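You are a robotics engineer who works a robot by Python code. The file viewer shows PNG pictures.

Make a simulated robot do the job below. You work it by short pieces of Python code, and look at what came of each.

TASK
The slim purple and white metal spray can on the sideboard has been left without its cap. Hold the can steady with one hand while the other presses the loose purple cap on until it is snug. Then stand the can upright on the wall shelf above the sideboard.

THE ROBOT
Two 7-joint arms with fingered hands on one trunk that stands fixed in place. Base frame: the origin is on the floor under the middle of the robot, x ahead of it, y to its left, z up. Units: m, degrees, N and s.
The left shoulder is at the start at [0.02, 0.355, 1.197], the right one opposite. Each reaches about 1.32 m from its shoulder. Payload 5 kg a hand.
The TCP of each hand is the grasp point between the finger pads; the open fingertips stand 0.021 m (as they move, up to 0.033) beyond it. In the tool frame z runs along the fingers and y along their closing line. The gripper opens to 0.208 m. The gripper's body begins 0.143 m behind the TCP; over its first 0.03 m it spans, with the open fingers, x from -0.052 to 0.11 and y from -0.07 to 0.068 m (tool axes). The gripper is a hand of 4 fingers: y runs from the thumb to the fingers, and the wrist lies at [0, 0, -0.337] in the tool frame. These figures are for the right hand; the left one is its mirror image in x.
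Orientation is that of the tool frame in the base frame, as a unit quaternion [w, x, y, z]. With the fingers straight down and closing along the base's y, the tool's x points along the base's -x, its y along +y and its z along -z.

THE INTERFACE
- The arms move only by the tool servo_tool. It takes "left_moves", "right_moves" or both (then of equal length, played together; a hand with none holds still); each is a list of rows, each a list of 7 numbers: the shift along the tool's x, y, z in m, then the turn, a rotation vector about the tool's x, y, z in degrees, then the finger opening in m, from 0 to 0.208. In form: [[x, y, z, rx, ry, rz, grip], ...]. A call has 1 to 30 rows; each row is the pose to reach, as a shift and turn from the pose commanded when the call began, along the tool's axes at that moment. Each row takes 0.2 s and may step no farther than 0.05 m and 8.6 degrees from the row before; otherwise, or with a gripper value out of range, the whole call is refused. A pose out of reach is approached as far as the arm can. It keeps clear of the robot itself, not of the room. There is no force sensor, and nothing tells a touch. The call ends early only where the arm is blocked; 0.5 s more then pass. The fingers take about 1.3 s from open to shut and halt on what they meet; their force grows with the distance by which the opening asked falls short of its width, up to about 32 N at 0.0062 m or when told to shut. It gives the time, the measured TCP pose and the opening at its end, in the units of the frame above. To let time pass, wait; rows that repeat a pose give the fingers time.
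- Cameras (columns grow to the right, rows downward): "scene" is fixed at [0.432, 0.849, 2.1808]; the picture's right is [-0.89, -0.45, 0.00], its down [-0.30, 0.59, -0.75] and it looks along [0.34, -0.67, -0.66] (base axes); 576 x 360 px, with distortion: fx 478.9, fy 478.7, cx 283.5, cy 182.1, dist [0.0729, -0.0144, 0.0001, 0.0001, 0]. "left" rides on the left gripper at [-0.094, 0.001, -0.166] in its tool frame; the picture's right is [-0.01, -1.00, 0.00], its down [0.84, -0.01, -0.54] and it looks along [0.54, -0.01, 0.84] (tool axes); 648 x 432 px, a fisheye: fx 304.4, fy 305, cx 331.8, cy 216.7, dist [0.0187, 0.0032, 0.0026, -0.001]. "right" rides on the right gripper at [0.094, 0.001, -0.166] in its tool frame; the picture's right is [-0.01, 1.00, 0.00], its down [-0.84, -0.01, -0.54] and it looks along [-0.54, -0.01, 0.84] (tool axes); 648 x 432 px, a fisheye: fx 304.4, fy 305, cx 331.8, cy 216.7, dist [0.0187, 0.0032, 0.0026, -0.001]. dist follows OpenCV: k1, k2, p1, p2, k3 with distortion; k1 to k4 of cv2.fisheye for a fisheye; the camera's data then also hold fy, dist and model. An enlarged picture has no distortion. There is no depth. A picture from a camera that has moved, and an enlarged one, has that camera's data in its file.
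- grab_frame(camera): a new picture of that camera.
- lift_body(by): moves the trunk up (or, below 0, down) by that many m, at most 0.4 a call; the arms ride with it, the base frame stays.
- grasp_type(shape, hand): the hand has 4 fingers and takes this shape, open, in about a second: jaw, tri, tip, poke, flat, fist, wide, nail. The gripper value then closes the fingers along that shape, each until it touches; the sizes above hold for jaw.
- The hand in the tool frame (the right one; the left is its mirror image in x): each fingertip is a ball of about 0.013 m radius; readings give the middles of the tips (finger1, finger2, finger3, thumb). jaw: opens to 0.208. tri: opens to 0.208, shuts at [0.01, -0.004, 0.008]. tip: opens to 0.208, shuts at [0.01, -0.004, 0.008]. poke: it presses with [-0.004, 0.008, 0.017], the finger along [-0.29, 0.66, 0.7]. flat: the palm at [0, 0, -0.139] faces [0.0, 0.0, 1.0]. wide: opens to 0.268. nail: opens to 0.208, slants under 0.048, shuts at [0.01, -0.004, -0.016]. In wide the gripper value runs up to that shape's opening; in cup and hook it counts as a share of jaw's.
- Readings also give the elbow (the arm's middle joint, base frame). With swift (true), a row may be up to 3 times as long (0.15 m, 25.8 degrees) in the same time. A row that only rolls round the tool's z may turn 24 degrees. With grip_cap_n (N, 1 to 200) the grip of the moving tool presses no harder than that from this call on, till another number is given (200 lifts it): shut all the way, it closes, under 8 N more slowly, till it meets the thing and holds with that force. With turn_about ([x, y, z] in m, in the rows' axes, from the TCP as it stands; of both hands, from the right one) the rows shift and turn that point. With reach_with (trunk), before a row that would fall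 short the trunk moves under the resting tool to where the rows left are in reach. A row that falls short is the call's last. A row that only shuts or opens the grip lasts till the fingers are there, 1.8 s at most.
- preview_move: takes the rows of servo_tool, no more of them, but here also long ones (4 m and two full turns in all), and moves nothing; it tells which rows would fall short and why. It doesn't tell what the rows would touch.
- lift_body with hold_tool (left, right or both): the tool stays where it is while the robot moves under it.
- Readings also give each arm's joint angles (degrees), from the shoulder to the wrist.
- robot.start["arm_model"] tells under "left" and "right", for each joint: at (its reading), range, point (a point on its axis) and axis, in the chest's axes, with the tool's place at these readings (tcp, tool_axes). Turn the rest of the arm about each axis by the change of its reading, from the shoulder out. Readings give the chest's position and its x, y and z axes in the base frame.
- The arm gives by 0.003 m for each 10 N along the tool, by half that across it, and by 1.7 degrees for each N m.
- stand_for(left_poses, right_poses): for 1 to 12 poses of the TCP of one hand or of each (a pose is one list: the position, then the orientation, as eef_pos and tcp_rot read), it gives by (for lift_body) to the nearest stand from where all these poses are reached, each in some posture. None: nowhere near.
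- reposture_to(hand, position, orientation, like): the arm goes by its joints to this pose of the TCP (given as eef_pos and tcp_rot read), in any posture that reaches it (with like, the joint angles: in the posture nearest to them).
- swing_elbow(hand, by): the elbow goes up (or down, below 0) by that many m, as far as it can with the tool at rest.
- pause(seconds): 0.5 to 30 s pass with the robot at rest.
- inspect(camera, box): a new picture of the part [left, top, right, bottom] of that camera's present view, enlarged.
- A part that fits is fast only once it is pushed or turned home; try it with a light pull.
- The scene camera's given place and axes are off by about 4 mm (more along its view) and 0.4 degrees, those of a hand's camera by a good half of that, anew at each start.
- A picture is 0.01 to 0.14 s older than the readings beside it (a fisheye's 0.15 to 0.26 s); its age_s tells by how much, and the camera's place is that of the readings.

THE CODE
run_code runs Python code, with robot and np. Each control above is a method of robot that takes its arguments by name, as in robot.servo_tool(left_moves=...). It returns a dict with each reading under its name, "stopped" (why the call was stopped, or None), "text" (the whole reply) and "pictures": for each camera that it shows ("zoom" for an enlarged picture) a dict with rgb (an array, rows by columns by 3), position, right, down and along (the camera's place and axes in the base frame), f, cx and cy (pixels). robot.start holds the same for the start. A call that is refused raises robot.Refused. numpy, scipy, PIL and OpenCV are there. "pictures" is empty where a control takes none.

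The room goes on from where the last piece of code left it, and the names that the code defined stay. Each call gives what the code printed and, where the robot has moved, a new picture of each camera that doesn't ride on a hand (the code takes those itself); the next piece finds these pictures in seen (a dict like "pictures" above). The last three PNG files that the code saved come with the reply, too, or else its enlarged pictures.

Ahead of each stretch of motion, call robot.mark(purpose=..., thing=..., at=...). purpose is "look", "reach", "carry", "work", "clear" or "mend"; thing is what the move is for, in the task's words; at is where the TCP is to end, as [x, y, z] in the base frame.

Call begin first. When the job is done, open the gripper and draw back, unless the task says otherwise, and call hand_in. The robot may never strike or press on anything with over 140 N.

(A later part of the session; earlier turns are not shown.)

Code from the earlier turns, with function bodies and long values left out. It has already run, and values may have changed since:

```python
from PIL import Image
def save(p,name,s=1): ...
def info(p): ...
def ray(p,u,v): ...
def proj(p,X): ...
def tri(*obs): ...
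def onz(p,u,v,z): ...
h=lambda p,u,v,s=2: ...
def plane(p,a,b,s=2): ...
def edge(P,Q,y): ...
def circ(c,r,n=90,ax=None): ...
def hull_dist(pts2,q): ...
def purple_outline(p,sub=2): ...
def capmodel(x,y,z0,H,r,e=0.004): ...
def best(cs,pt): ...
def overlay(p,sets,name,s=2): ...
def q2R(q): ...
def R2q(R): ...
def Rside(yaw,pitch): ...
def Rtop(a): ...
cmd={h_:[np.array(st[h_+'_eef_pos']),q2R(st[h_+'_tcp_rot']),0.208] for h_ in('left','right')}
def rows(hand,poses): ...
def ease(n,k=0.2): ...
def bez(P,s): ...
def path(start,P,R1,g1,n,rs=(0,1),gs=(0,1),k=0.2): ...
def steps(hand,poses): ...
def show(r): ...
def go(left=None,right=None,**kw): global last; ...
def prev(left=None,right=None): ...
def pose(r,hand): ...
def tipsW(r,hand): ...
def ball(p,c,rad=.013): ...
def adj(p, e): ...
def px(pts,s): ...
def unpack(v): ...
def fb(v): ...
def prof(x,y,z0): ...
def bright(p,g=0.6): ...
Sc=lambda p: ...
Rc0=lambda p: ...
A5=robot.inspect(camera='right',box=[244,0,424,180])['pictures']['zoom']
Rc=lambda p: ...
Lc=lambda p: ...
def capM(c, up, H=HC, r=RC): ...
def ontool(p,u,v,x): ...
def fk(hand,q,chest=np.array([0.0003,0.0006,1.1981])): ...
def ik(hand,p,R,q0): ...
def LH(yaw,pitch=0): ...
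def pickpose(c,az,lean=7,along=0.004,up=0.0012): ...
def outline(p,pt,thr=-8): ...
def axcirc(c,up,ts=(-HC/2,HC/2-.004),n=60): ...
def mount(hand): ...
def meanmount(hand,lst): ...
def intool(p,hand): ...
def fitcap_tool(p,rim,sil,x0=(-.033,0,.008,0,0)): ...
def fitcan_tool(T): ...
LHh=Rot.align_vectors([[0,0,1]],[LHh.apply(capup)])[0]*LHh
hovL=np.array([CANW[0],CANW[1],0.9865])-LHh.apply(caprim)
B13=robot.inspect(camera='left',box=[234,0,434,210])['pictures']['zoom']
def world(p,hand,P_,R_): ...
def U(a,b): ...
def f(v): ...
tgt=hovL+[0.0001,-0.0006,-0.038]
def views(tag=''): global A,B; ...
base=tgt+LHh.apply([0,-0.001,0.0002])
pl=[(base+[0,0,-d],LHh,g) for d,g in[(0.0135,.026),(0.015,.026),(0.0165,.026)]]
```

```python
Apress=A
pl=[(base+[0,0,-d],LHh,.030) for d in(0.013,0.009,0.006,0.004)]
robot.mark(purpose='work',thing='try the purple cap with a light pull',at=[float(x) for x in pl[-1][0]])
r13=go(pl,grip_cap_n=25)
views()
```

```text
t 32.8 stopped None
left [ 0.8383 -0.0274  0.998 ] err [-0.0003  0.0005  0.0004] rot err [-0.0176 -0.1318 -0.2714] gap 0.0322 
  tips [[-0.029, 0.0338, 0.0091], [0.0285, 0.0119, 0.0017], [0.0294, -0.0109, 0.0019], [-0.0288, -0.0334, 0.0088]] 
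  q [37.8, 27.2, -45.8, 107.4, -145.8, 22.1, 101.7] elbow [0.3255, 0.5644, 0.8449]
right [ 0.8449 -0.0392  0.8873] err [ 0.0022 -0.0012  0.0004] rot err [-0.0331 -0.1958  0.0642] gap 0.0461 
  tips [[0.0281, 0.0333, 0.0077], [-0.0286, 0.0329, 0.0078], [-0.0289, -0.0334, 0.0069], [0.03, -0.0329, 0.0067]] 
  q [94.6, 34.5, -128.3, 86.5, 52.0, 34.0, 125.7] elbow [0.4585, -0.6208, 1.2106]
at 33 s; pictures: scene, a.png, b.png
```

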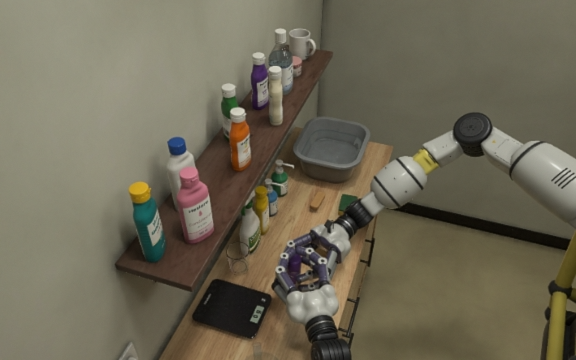

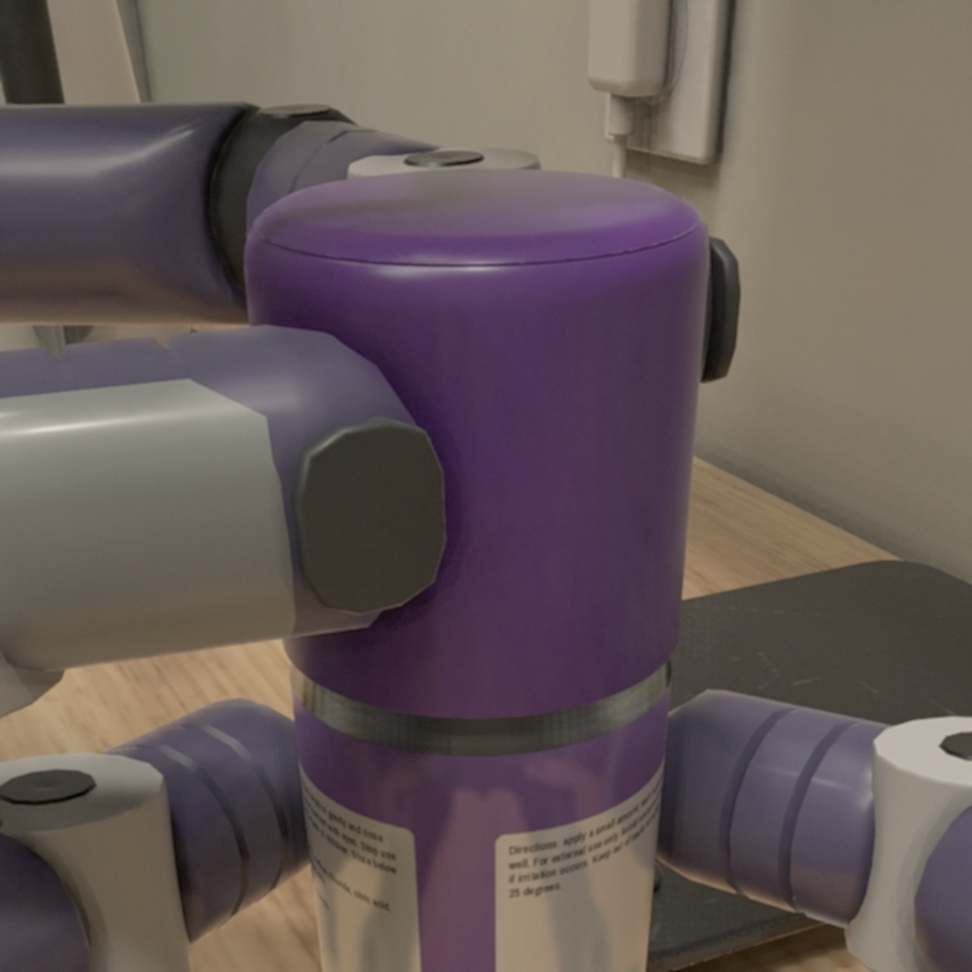

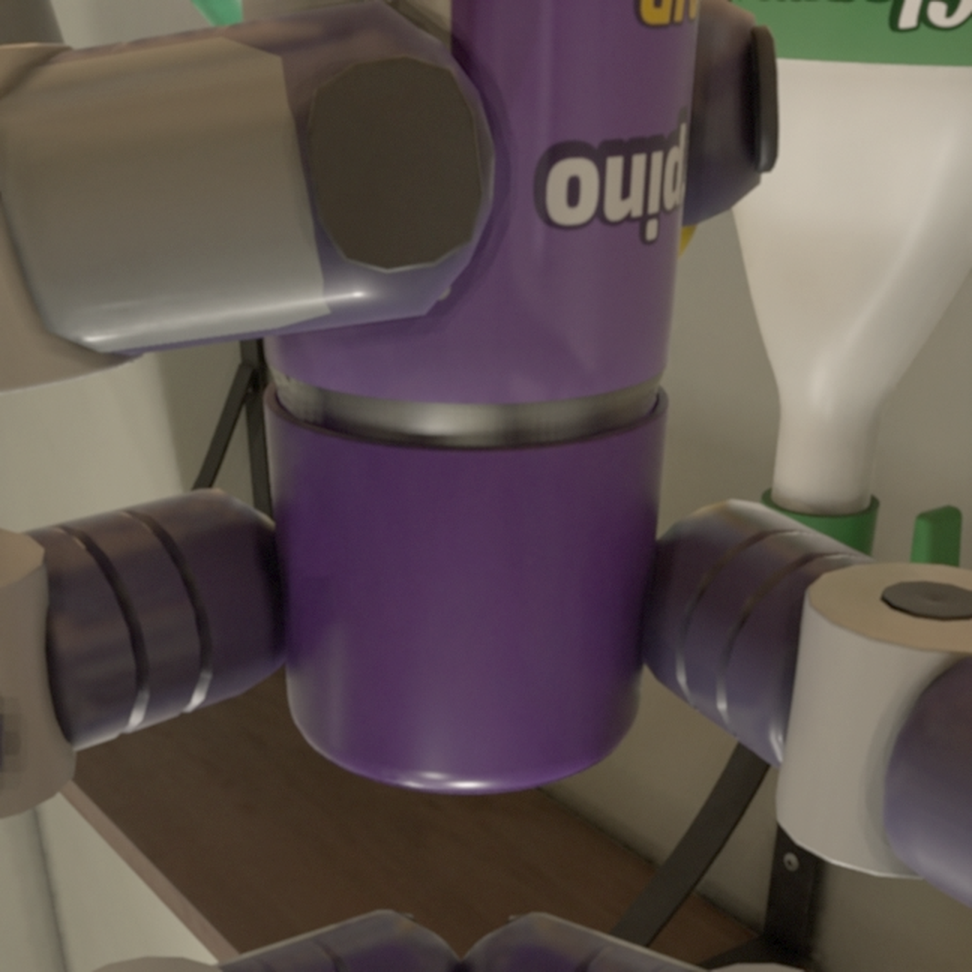

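```python
pl=[(base+[0,0,-d],LHh,.030) for d in(0.0027,0.0015)]
robot.mark(purpose='work',thing='try the purple cap with a light pull',at=[float(x) for x in pl[-1][0]])
r14=go(pl)
views()
```

```text
t 33.7 stopped None
left [ 0.8375 -0.0289  0.9988] err [-0.0011 -0.001  -0.0013] rot err [ 0.0885 -0.0908 -0.1634] gap 0.0332 
  tips [[-0.029, 0.0338, 0.0091], [0.0285, 0.0119, 0.0017], [0.0294, -0.0109, 0.0019], [-0.0288, -0.0334, 0.0088]] 
  q [37.8, 27.2, -45.7, 107.6, -145.8, 22.3, 101.7] elbow [0.3267, 0.5665, 0.8431]
right [ 0.845  -0.0391  0.8877] err [ 0.0023 -0.0011  0.0008] rot err [ 0.1323 -0.2753  0.1319] gap 0.0461 
  tips [[0.0281, 0.0333, 0.0077], [-0.0286, 0.0329, 0.0078], [-0.0289, -0.0334, 0.0069], [0.03, -0.0329, 0.0067]] 
  q [94.5, 34.6, -128.2, 86.5, 52.0, 34.1, 125.5] elbow [0.4586, -0.6211, 1.2085]
at 34 s; pictures: scene, a.png, b.png
```

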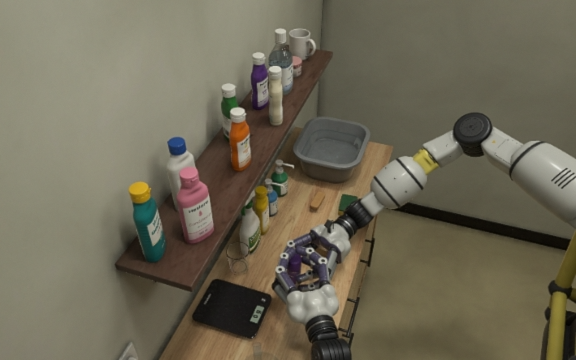

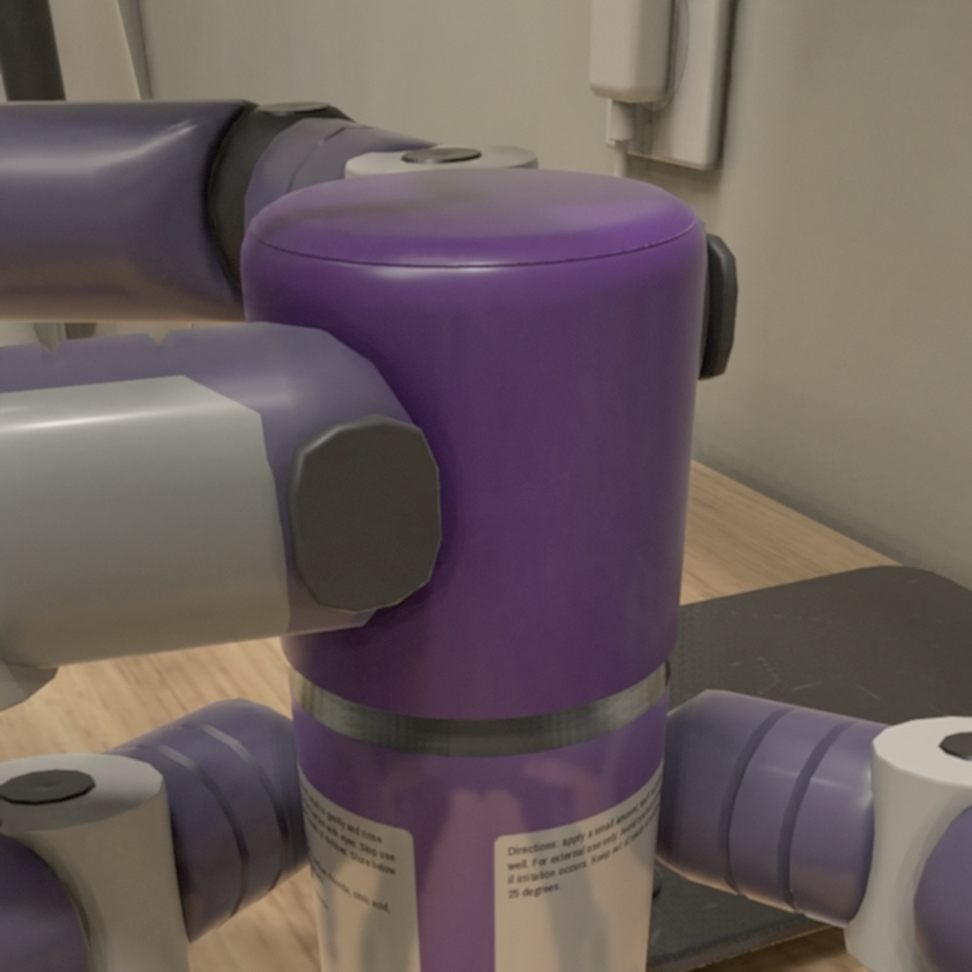

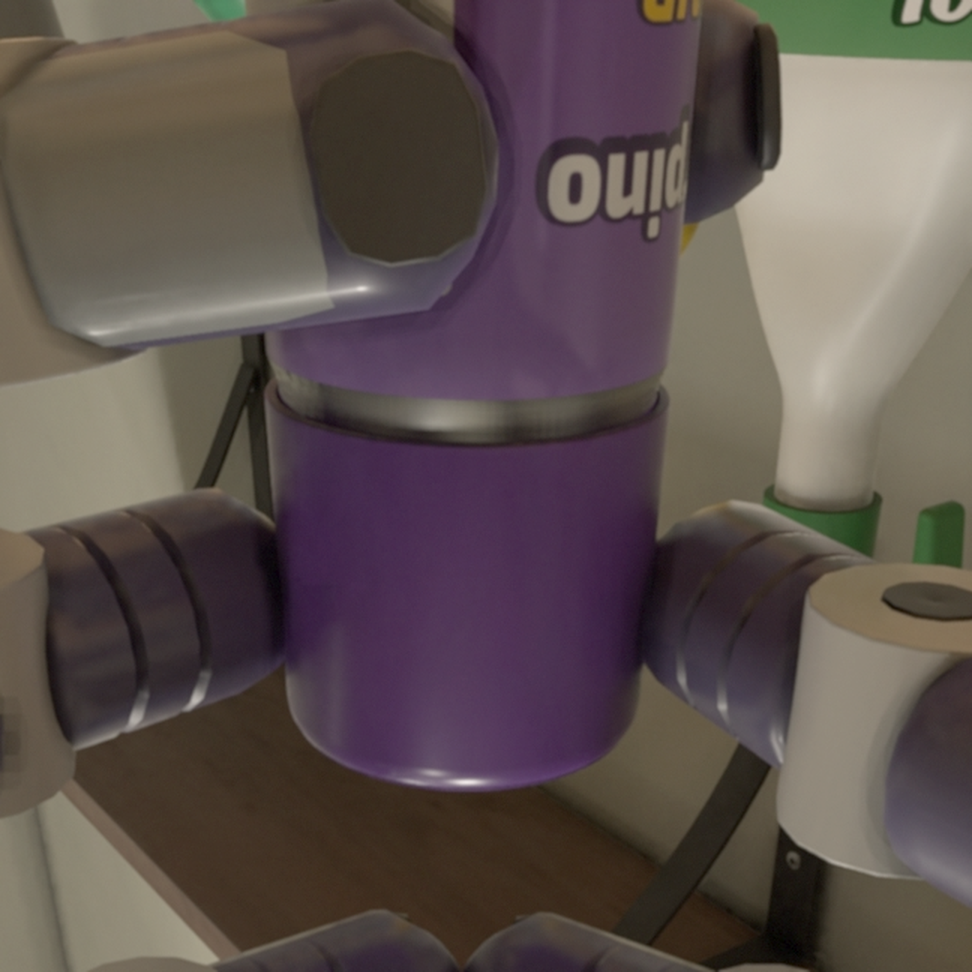

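```python
pl=[(base+[0,0,-d],LHh,.030) for d in(0.005,0.008,0.010)]
robot.mark(purpose='work',thing='press the purple cap home on the spray can',at=[float(x) for x in pl[-1][0]])
r15=go(pl)
views();Image.open('a.png').save('c.png')
p0=base+[0,0,-0.0062]
zl=LHh.apply([0,0,1])
park=np.array([0.69,0.10,1.02])
pl=[(p0,LHh,.036),(p0,LHh,.052),(p0,LHh,.068)]+path((p0,LHh,.068),[p0-0.08*zl,park],LHh,0.08,9,k=.4)
robot.mark(purpose='clear',thing='purple cap',at=[float(x) for x in park])
r16=go(pl)
A=robot.inspect(camera='right',box=[244,10,424,190])['pictures']['zoom']
B=robot.inspect(camera='left',box=[274,10,394,130])['pictures']['zoom']
save(bright(A,.7),'a.png',1.5);save(bright(B,.7),'b.png',1.5)
```

```text
t 34.8 stopped None
left [ 0.8396 -0.0282  0.997 ] err [ 0.001  -0.0003  0.0054] rot err [-0.2573 -0.4691 -0.1674] gap 0.0327 
  tips [[-0.029, 0.0338, 0.0091], [0.029, 0.0122, 0.0025], [0.0294, -0.0109, 0.0019], [-0.0288, -0.0334, 0.0088]] 
  q [37.6, 27.1, -45.8, 107.1, -145.5, 21.4, 101.2] elbow [0.323, 0.5647, 0.845]
right [ 0.8451 -0.0392  0.8872] err [ 0.0024 -0.0012  0.0003] rot err [-0.0138 -0.0741  0.1682] gap 0.0461 
  tips [[0.0281, 0.0333, 0.0077], [-0.0286, 0.0329, 0.0078], [-0.0289, -0.0334, 0.0069], [0.03, -0.0329, 0.0067]] 
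  q [94.6, 34.5, -128.3, 86.4, 52.0, 34.1, 125.8] elbow [0.4565, -0.6189, 1.21]
t 38.5 stopped None
left [0.691  0.1005 1.019 ] err [ 0.001   0.0005 -0.001 ] rot err [-0.0511 -0.2053 -0.2388] gap 0.079 
  tips [[-0.0284, 0.0525, 0.0076], [0.029, 0.0529, 0.0099], [0.0292, -0.052, 0.0082], [-0.0287, -0.0528, 0.0078]] 
  q [21.7, 44.7, -34.1, 130.4, -144.5, 23.3, 106.0] elbow [0.1865, 0.6978, 0.8565]
right [ 0.845  -0.0391  0.8872] err [ 0.0023 -0.0011  0.0003] rot err [-0.0524 -0.3175 -0.0397] gap 0.0461 
  tips [[0.0281, 0.0333, 0.0077], [-0.0286, 0.0329, 0.0078], [-0.0289, -0.0334, 0.0069], [0.03, -0.0329, 0.0067]] 
  q [94.5, 34.6, -128.2, 86.6, 52.1, 33.8, 125.4] elbow [0.455, -0.6205, 1.2066]
at 38 s; pictures: scene, c.png, a.png, b.png
```

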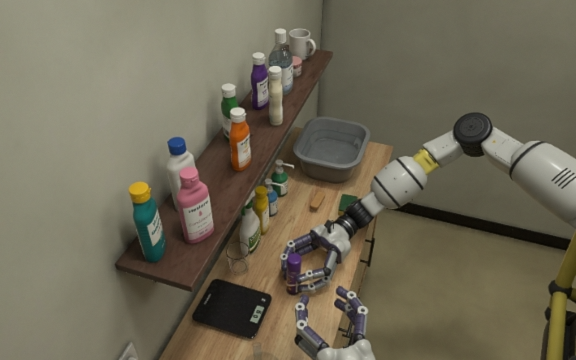

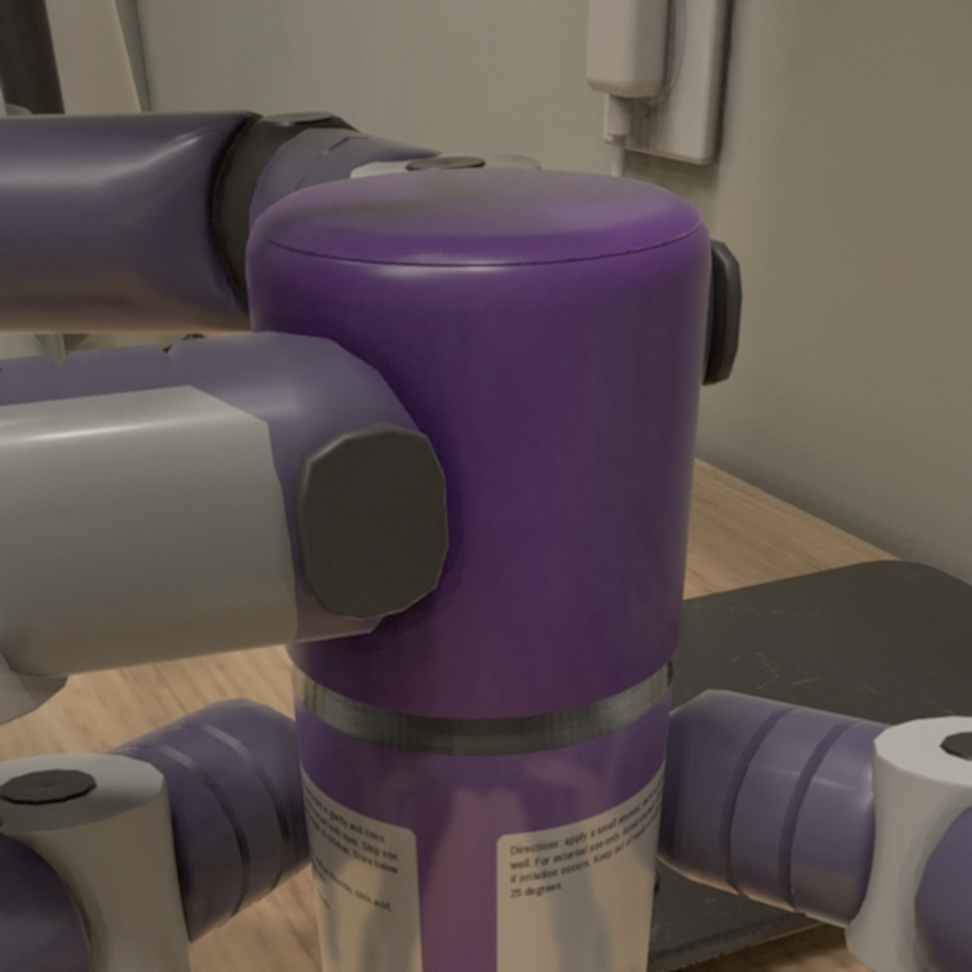

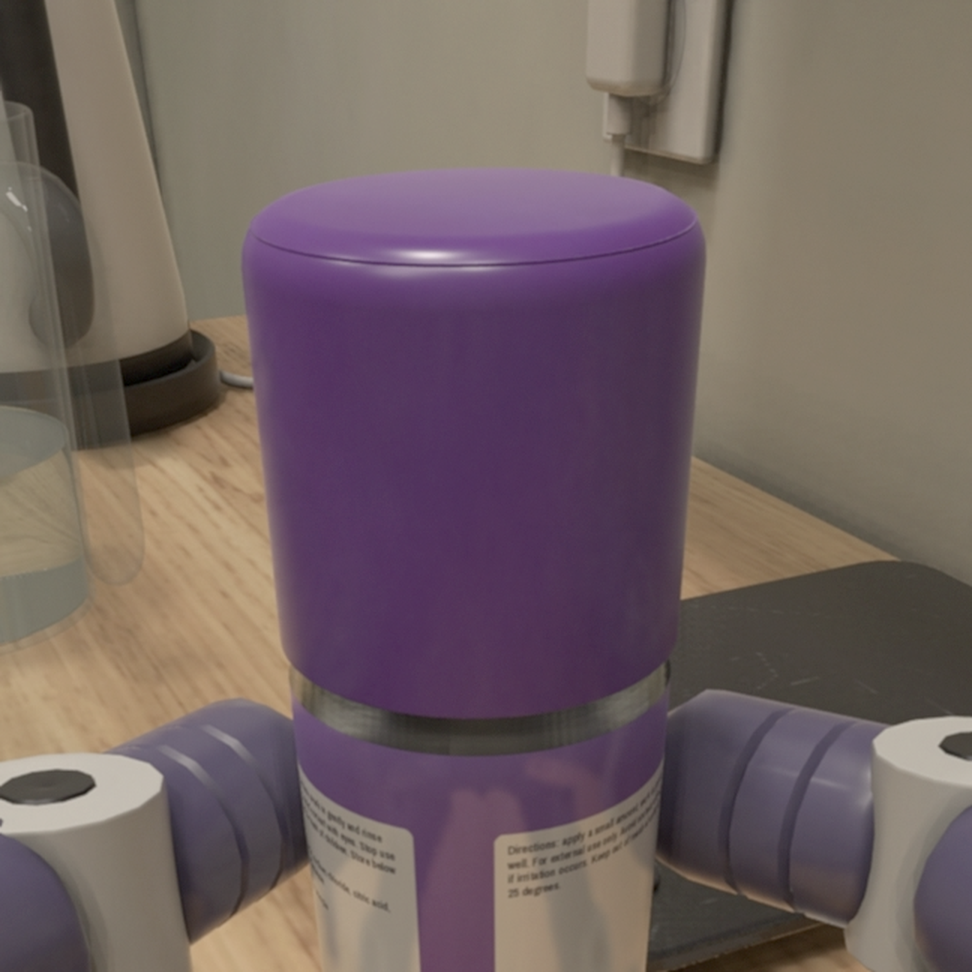

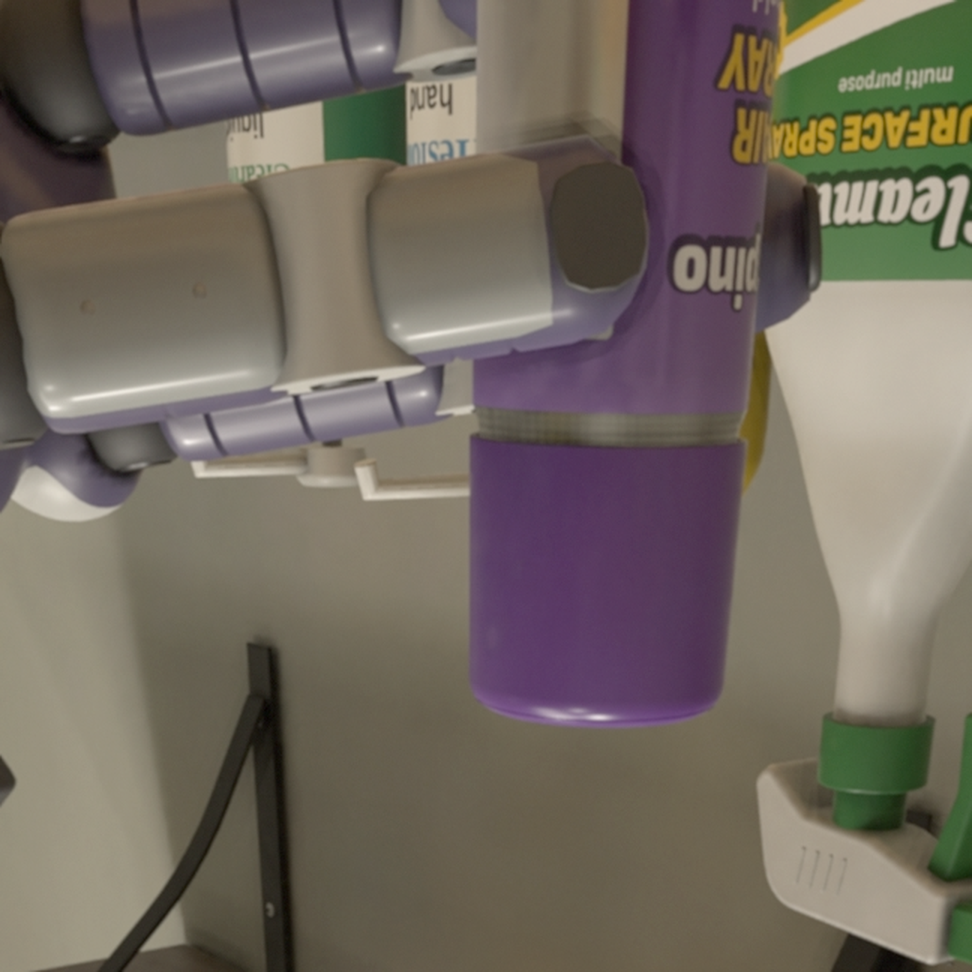

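```python
axis=np.array([0.8440,-0.0342,0])
top=axis-0.005*np.array([zl[0],zl[1],0])
t0=top+[0,0,1.040]
pl=path(cmd['left'],[top-0.07*zl+[0,0,1.052],t0+[0,0,.008],t0],LHh,0.004,9,k=.35,gs=(0,.8))
pl+=[(top+[0,0,z],LHh,.004) for z in(1.034,1.030,1.027,1.024,1.0215)]
print(steps('left',pl))
robot.mark(purpose='work',thing='press the purple cap home on the spray can',at=[float(x) for x in pl[-1][0]])
r17=go(pl)
A=robot.inspect(camera='right',box=[244,10,424,190])['pictures']['zoom']
B=robot.inspect(camera='left',box=[244,20,424,200])['pictures']['zoom']
save(bright(A,.7),'a.png',1.5);save(bright(B,.7),'b.png',1.5)
```

```text
(np.float64(0.03207529427616395), np.float64(0.0))
t 41.7 stopped None
left [ 0.841  -0.0327  1.0262] err [ 0.0003 -0.0022  0.0047] rot err [-0.3309 -0.4354 -0.2417] gap 0.0001 
  tips [[-0.0287, 0.0117, 0.0086], [0.0297, 0.0083, 0.0087], [0.029, -0.0093, 0.008], [-0.0292, -0.0069, 0.007]] 
  q [39.2, 26.2, -44.7, 108.0, -145.0, 24.5, 101.8] elbow [0.3375, 0.5565, 0.8523]
right [ 0.8451 -0.0387  0.887 ] err [ 0.0024 -0.0007  0.0001] rot err [-0.2588 -0.1601  0.067 ] gap 0.0451 
  tips [[0.0281, 0.0333, 0.0077], [-0.0286, 0.0329, 0.0078], [-0.0289, -0.0334, 0.0069], [0.03, -0.0329, 0.0067]] 
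  q [94.7, 34.5, -128.3, 86.5, 52.0, 33.8, 125.7] elbow [0.4581, -0.6192, 1.2089]
at 42 s; pictures: scene, a.png, b.png
```

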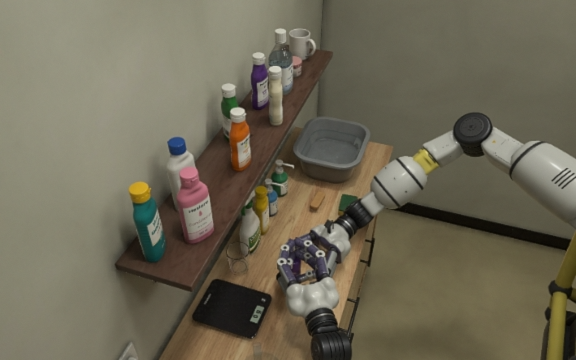

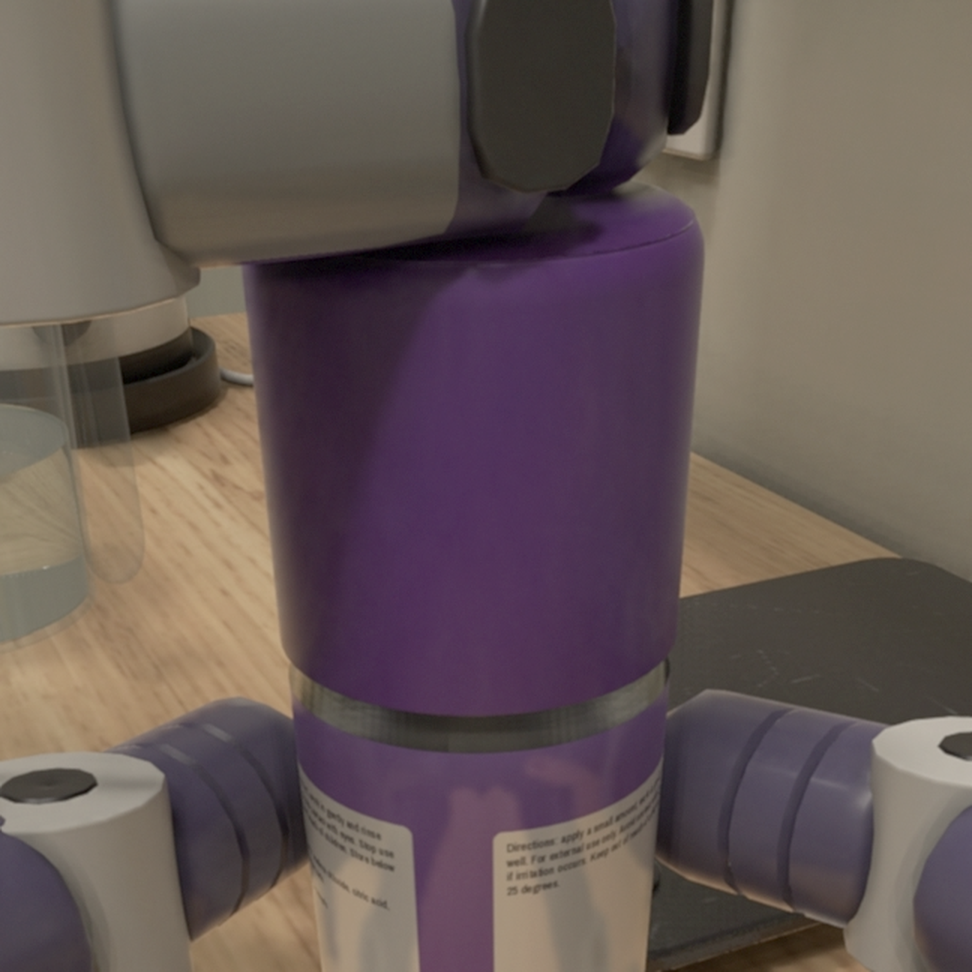

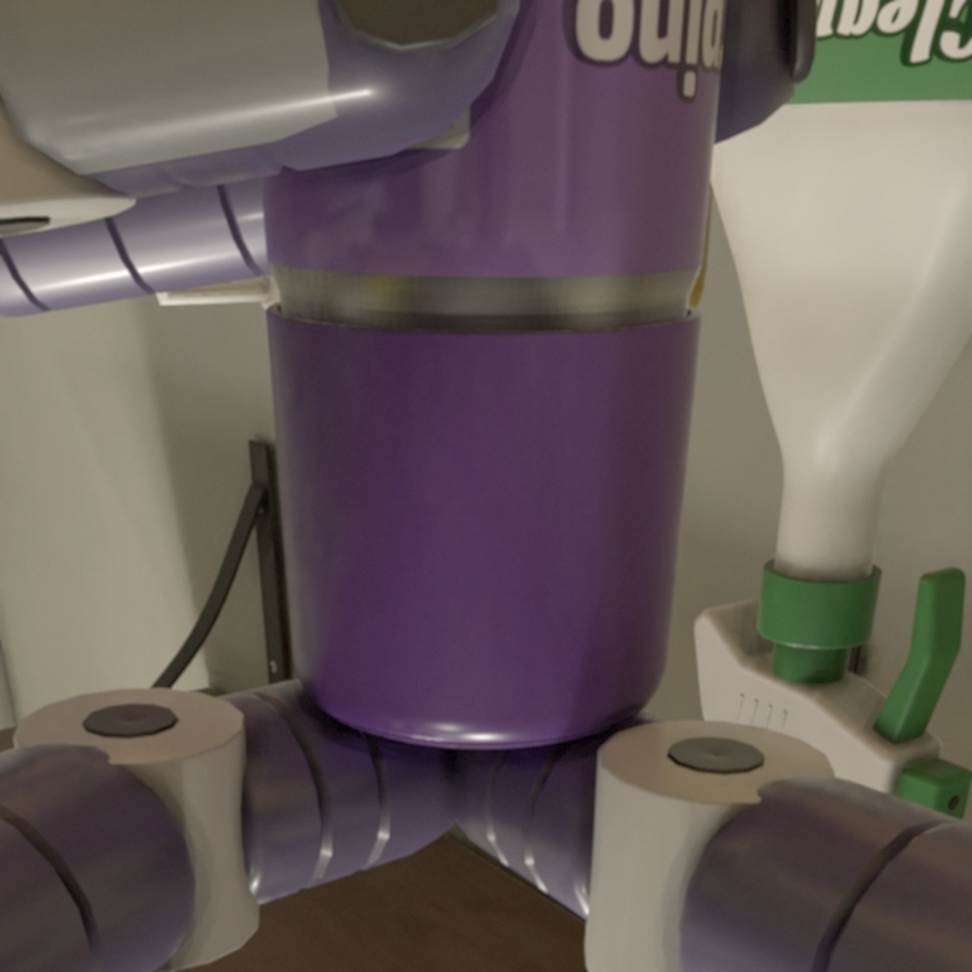

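```python
pl=[(top+[0,0,z],LHh,.004) for z in(1.0195,1.0177,1.016)]
r18=go(pl)
A=robot.inspect(camera='right',box=[244,10,424,190])['pictures']['zoom']
B=robot.inspect(camera='left',box=[244,20,424,200])['pictures']['zoom']
save(bright(A,.7),'a.png',1.5);save(bright(B,.7),'b.png',1.5)
```

```text
t 42.7 stopped None
left [ 0.8403 -0.0316  1.0258] err [-0.0004 -0.0011  0.0098] rot err [-0.5448 -0.5175 -0.2435] gap 0.0001 
  tips [[-0.0287, 0.0117, 0.0086], [0.0297, 0.0083, 0.0087], [0.029, -0.0093, 0.008], [-0.0292, -0.0069, 0.007]] 
  q [38.9, 26.2, -44.6, 108.0, -144.9, 24.0, 101.5] elbow [0.3369, 0.5562, 0.8499]
right [ 0.8448 -0.0386  0.887 ] err [ 0.0021 -0.0006  0.0001] rot err [-0.3895 -0.255   0.0773] gap 0.0451 
  tips [[0.0281, 0.0333, 0.0077], [-0.0286, 0.0329, 0.0078], [-0.0289, -0.0334, 0.0069], [0.03, -0.0329, 0.0067]] 
  q [94.8, 34.5, -128.4, 86.6, 52.0, 33.7, 125.7] elbow [0.456, -0.6195, 1.2148]
at 43 s; pictures: scene, a.png, b.png
```

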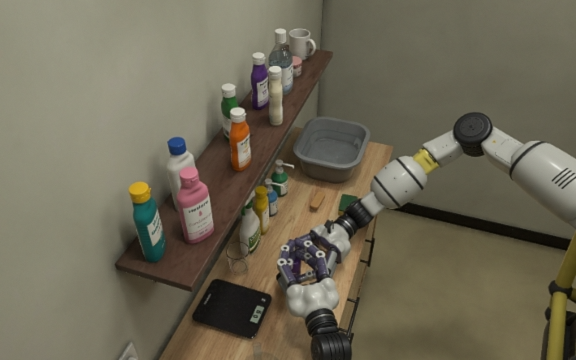

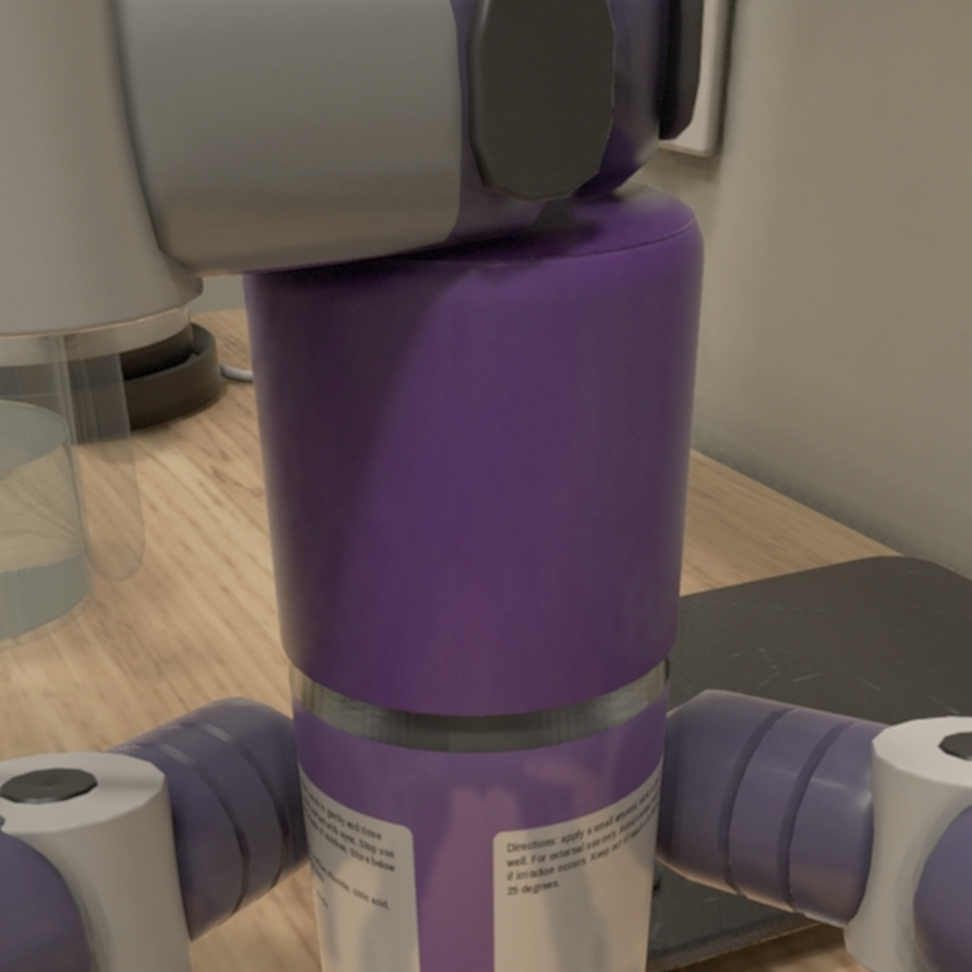

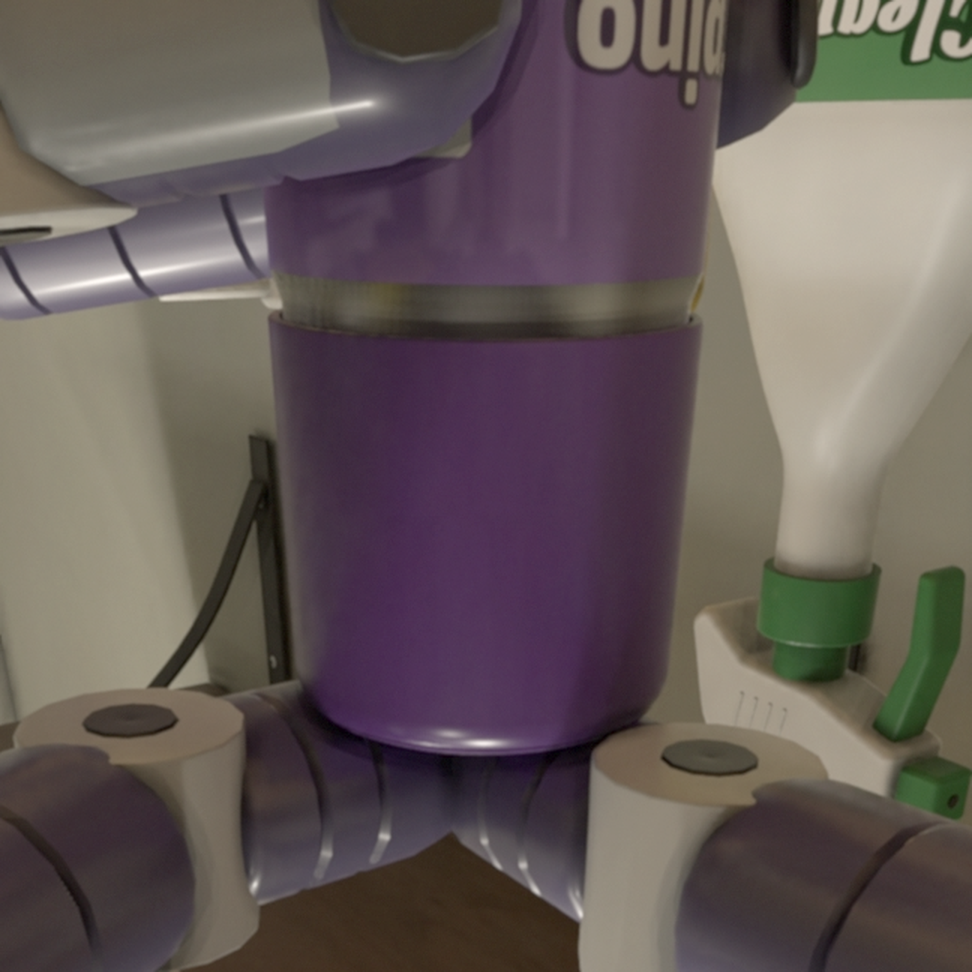

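```python
def crop(p,box,name,s=5):
    im=Image.fromarray(bright(p,.7)['rgb']).crop(box);return im.resize((im.width*s,im.height*s),Image.LANCZOS)
a=crop(B13,(185,120,450,220),'',5);b=crop(A5,(185,400,450,560),'',5)
W=Image.new('RGB',(a.width,a.height+b.height));W.paste(a,(0,0));W.paste(b,(0,a.height));W.save('a.png')
Bz=robot.inspect(camera='left',box=[290,58,378,102])['pictures']['zoom'];save(bright(Bz,.7),'b.png',2)
```

```text
at 43 s; pictures: a.png, b.png
```

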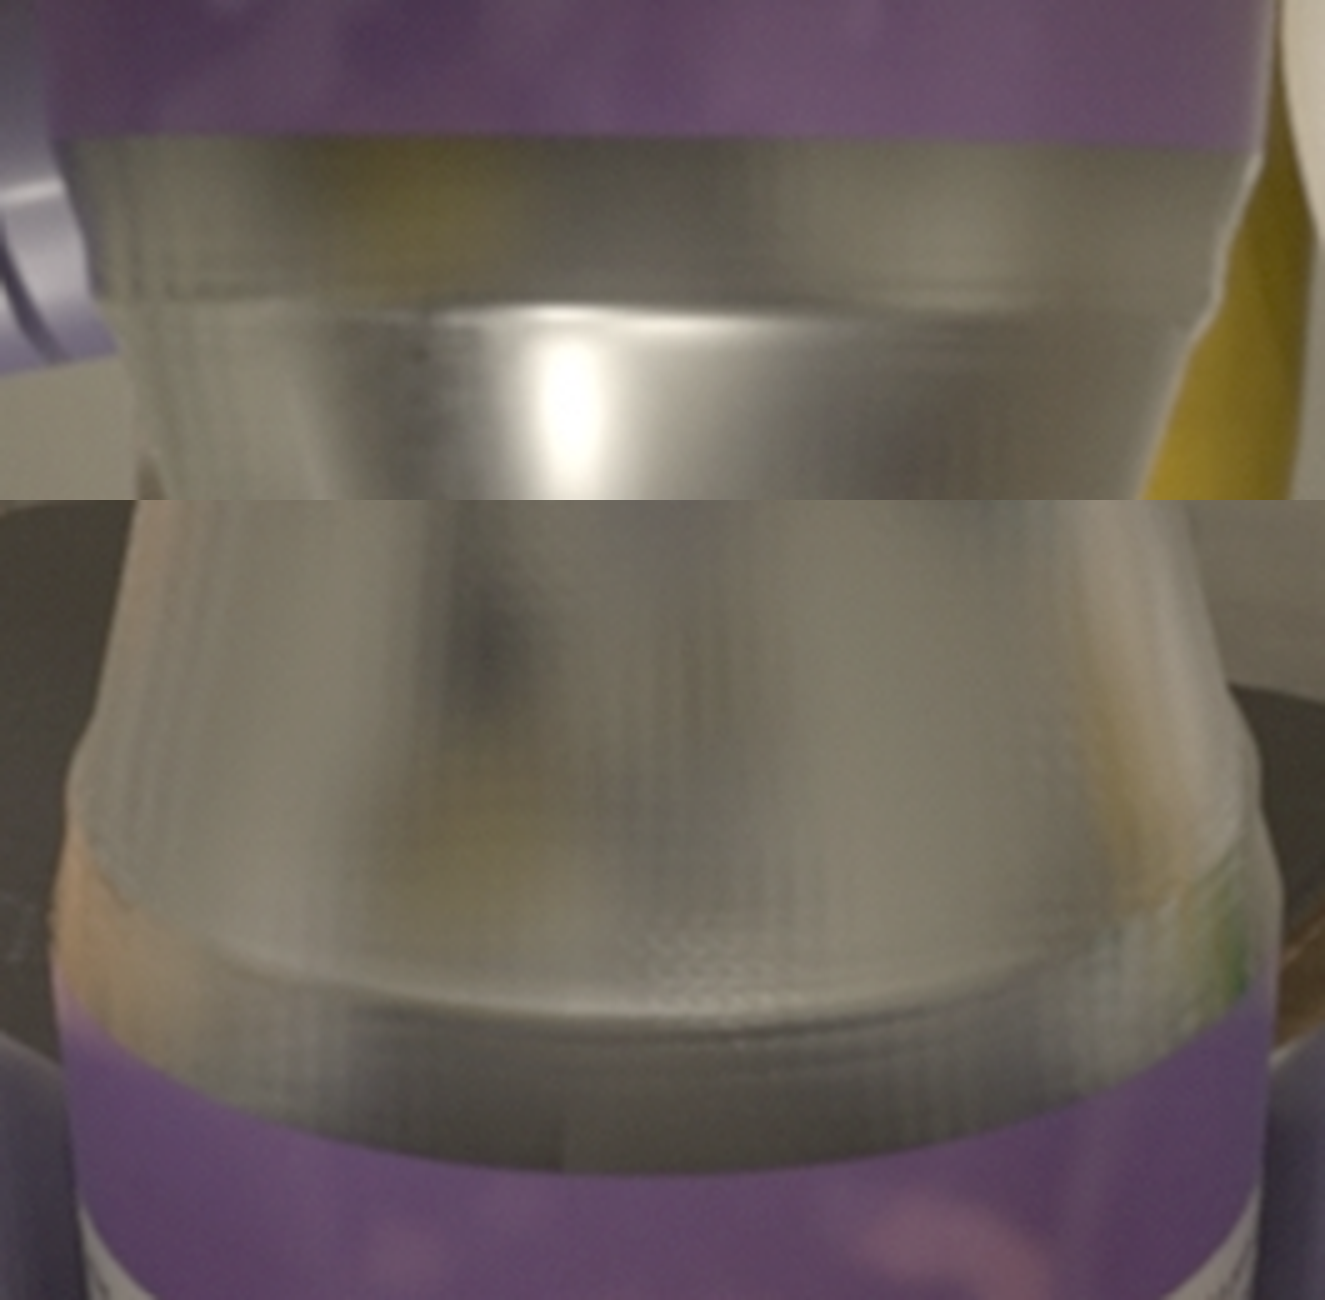

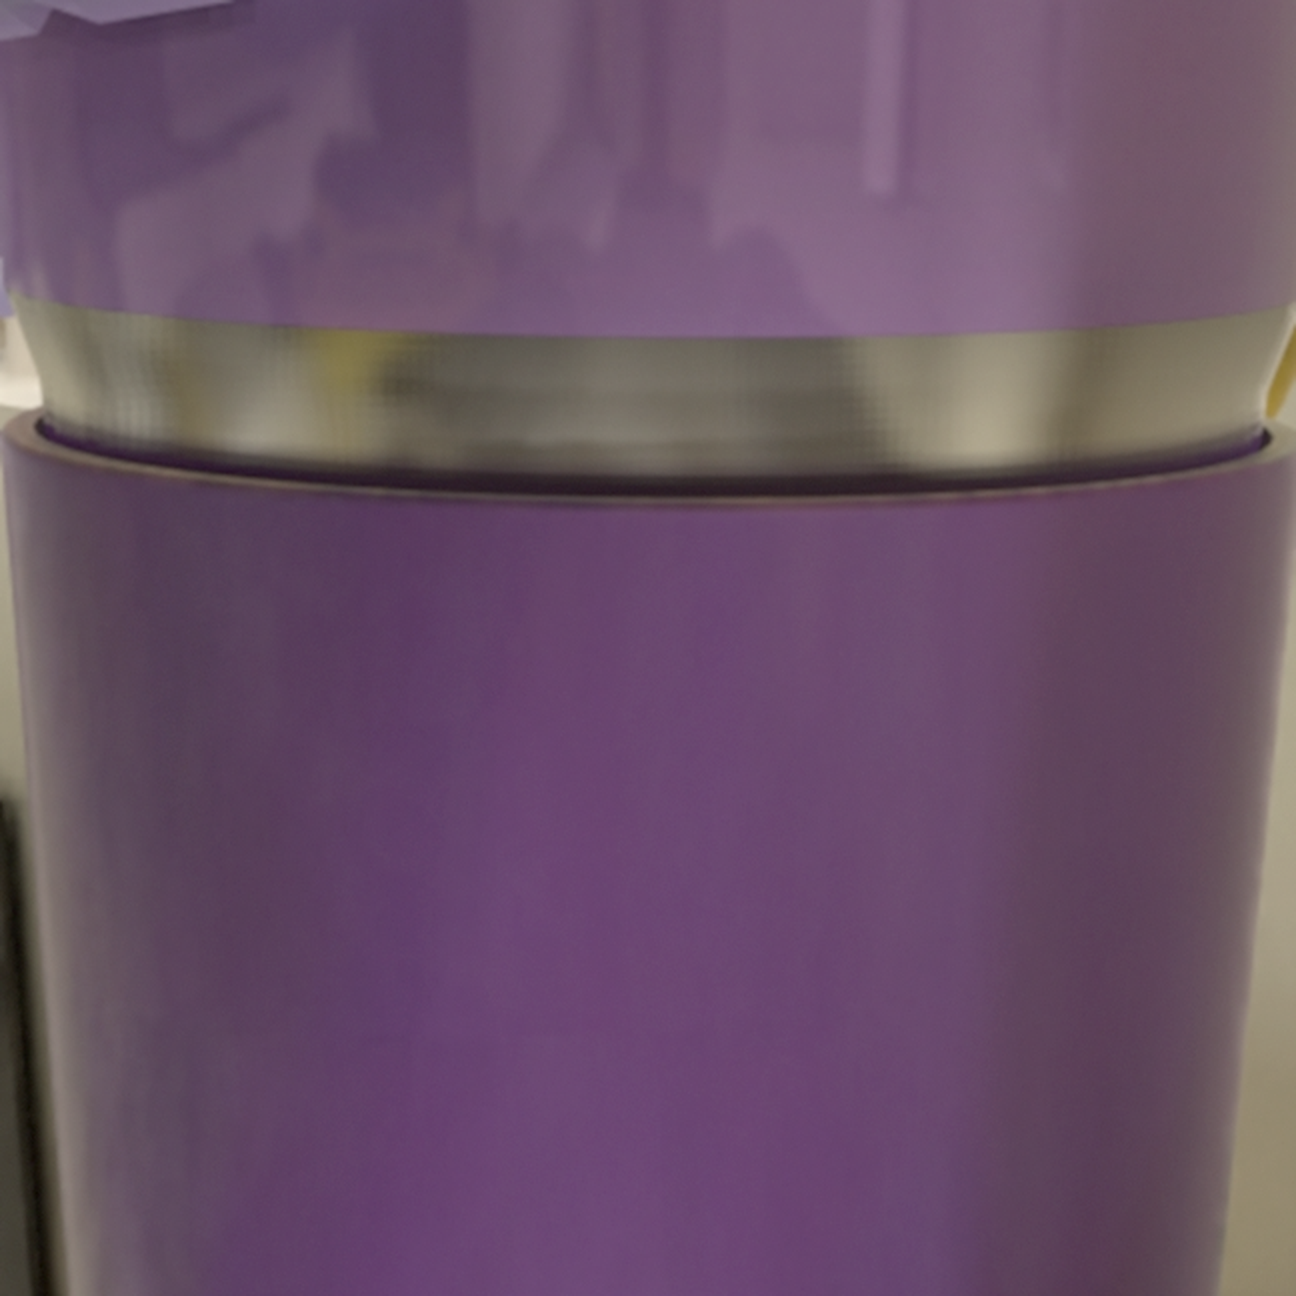

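```python
u0=top+[0,0,1.030]
park=np.array([0.685,0.11,1.05])
pl=[(top+[0,0,1.022],LHh,.004),(u0,LHh,.004)]+path((u0,LHh,.004),[u0+[0,0,.025]-0.02*zl,park],LHh,0.08,9,k=.4,gs=(.25,1))
robot.mark(purpose='clear',thing='purple cap',at=[float(x) for x in park])
r19=go(pl)
A=robot.inspect(camera='right',box=[244,10,424,190])['pictures']['zoom'];save(bright(A,.7),'a.png',1.5)
RS=Rside(13,9)
preS=np.array([0.85,0.06,1.39])
w0=cmd['right'][0]
pr=path(cmd['right'],[w0+[0,0,.2],[0.81,0.0,1.37],preS],RS,0.03,20,k=.25,rs=(.08,1))
print(steps('right',pr))
ext=path((preS,RS,.03),[[1.0,.095,1.385],[1.0,.095,1.358]],RS,.03,6)
prev(right=pr+ext)
```

```text
t 45.4 stopped None
left [0.6877 0.1093 1.051 ] err [ 0.0027 -0.0007  0.001 ] rot err [-0.0117 -0.3136  0.016 ] gap 0.0785 
  tips [[-0.0289, 0.0518, 0.0078], [0.0294, 0.0516, 0.0082], [0.0288, -0.052, 0.0087], [-0.0287, -0.0518, 0.0084]] 
  q [23.6, 45.9, -32.7, 132.3, -142.7, 25.6, 107.6] elbow [0.197, 0.7073, 0.8709]
right [ 0.8449 -0.0387  0.8872] err [ 0.0022 -0.0007  0.0003] rot err [-0.0524 -0.3175 -0.0397] gap 0.0451 
  tips [[0.0281, 0.0333, 0.0077], [-0.0286, 0.0329, 0.0078], [-0.0289, -0.0334, 0.0069], [0.03, -0.0329, 0.0067]] 
  q [94.4, 34.6, -128.1, 86.6, 52.1, 33.8, 125.4] elbow [0.4583, -0.6216, 1.2095]
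(np.float64(0.033303500326255155), np.float64(4.058888277380306))
every row is in reach
right fingertips at the last pose, as now bent (base frame): [[1.019, 0.066, 1.387], [1.01, 0.063, 1.33], [0.995, 0.129, 1.33], [1.004, 0.13, 1.388]]
at 45 s; pictures: scene, a.png
```

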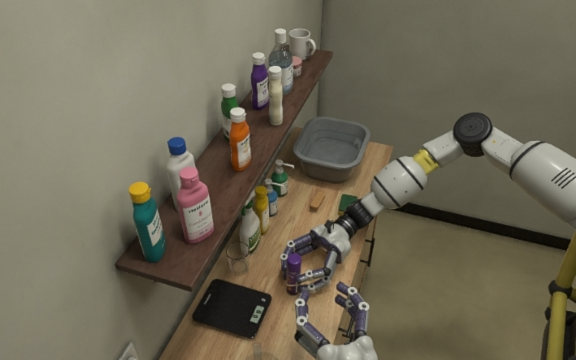

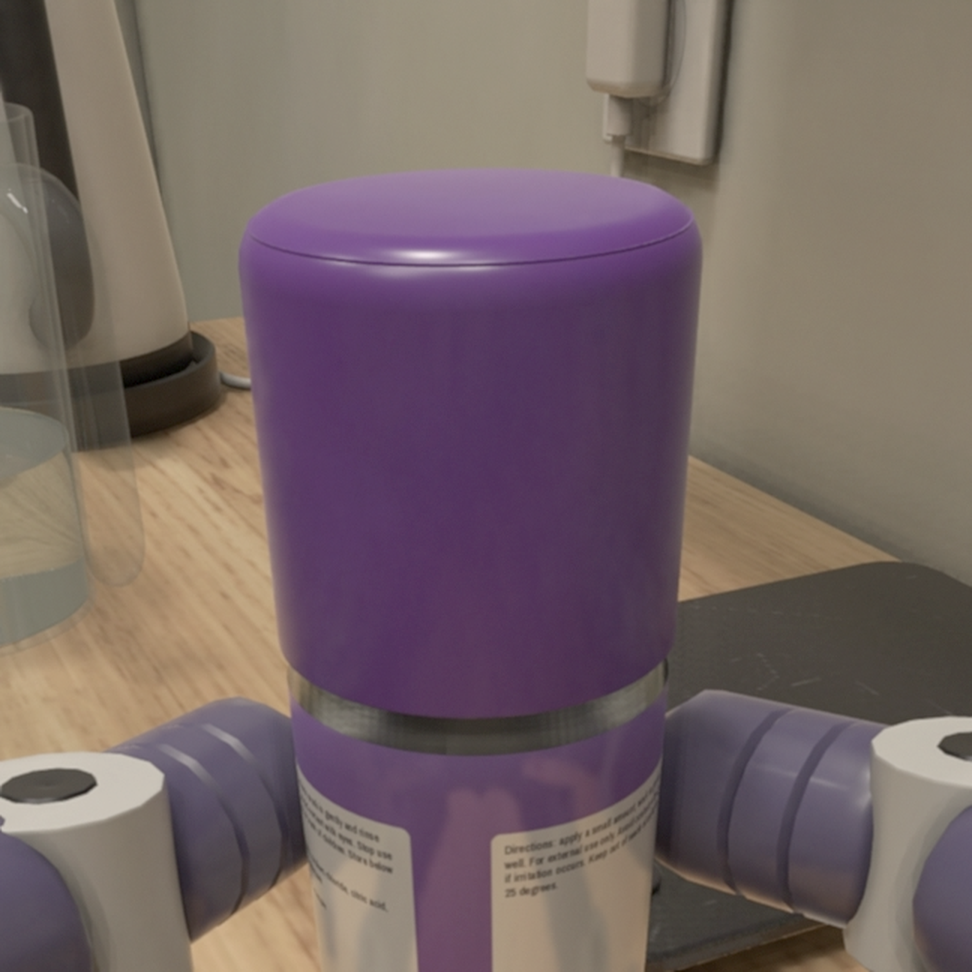

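```python
robot.mark(purpose='carry',thing='capped spray can to the wall shelf',at=[float(x) for x in preS])
r20=go(right=pr)
Rf=robot.grab_frame(camera='right')['pictures']['right'];save(Rf,'a.png',2)
S6=robot.inspect(camera='scene',box=[150,100,330,260])['pictures']['zoom'];save(bright(S6,.8),'b.png',2)
Lf=robot.grab_frame(camera='left')['pictures']['left'];save(Lf,'c.png',2)
```

```text
t 50.1 stopped None
left [0.6879 0.1093 1.0507] err [ 0.0029 -0.0007  0.0007] rot err [-0.0433 -0.3869 -0.1656] gap 0.0789 
  tips [[-0.0284, 0.0532, 0.007], [0.0294, 0.0516, 0.0082], [0.0297, -0.0532, 0.0069], [-0.0287, -0.0518, 0.0084]] 
  q [23.8, 46.2, -33.0, 132.2, -142.9, 25.3, 107.9] elbow [0.1977, 0.7083, 0.8755]
right [0.85   0.0605 1.3903] err [0.     0.0005 0.0003] rot err [ 0.2196 -0.0775  0.0149] gap 0.0448 
  tips [[0.0284, 0.0327, 0.0072], [-0.0286, 0.0329, 0.0078], [-0.0289, -0.0334, 0.0069], [0.03, -0.0329, 0.0067]] 
  q [87.4, 10.4, -57.8, 104.8, 17.6, -88.3, 148.2] elbow [0.5254, -0.4161, 1.1935]
at 50 s; pictures: scene, a.png, b.png, c.png
```

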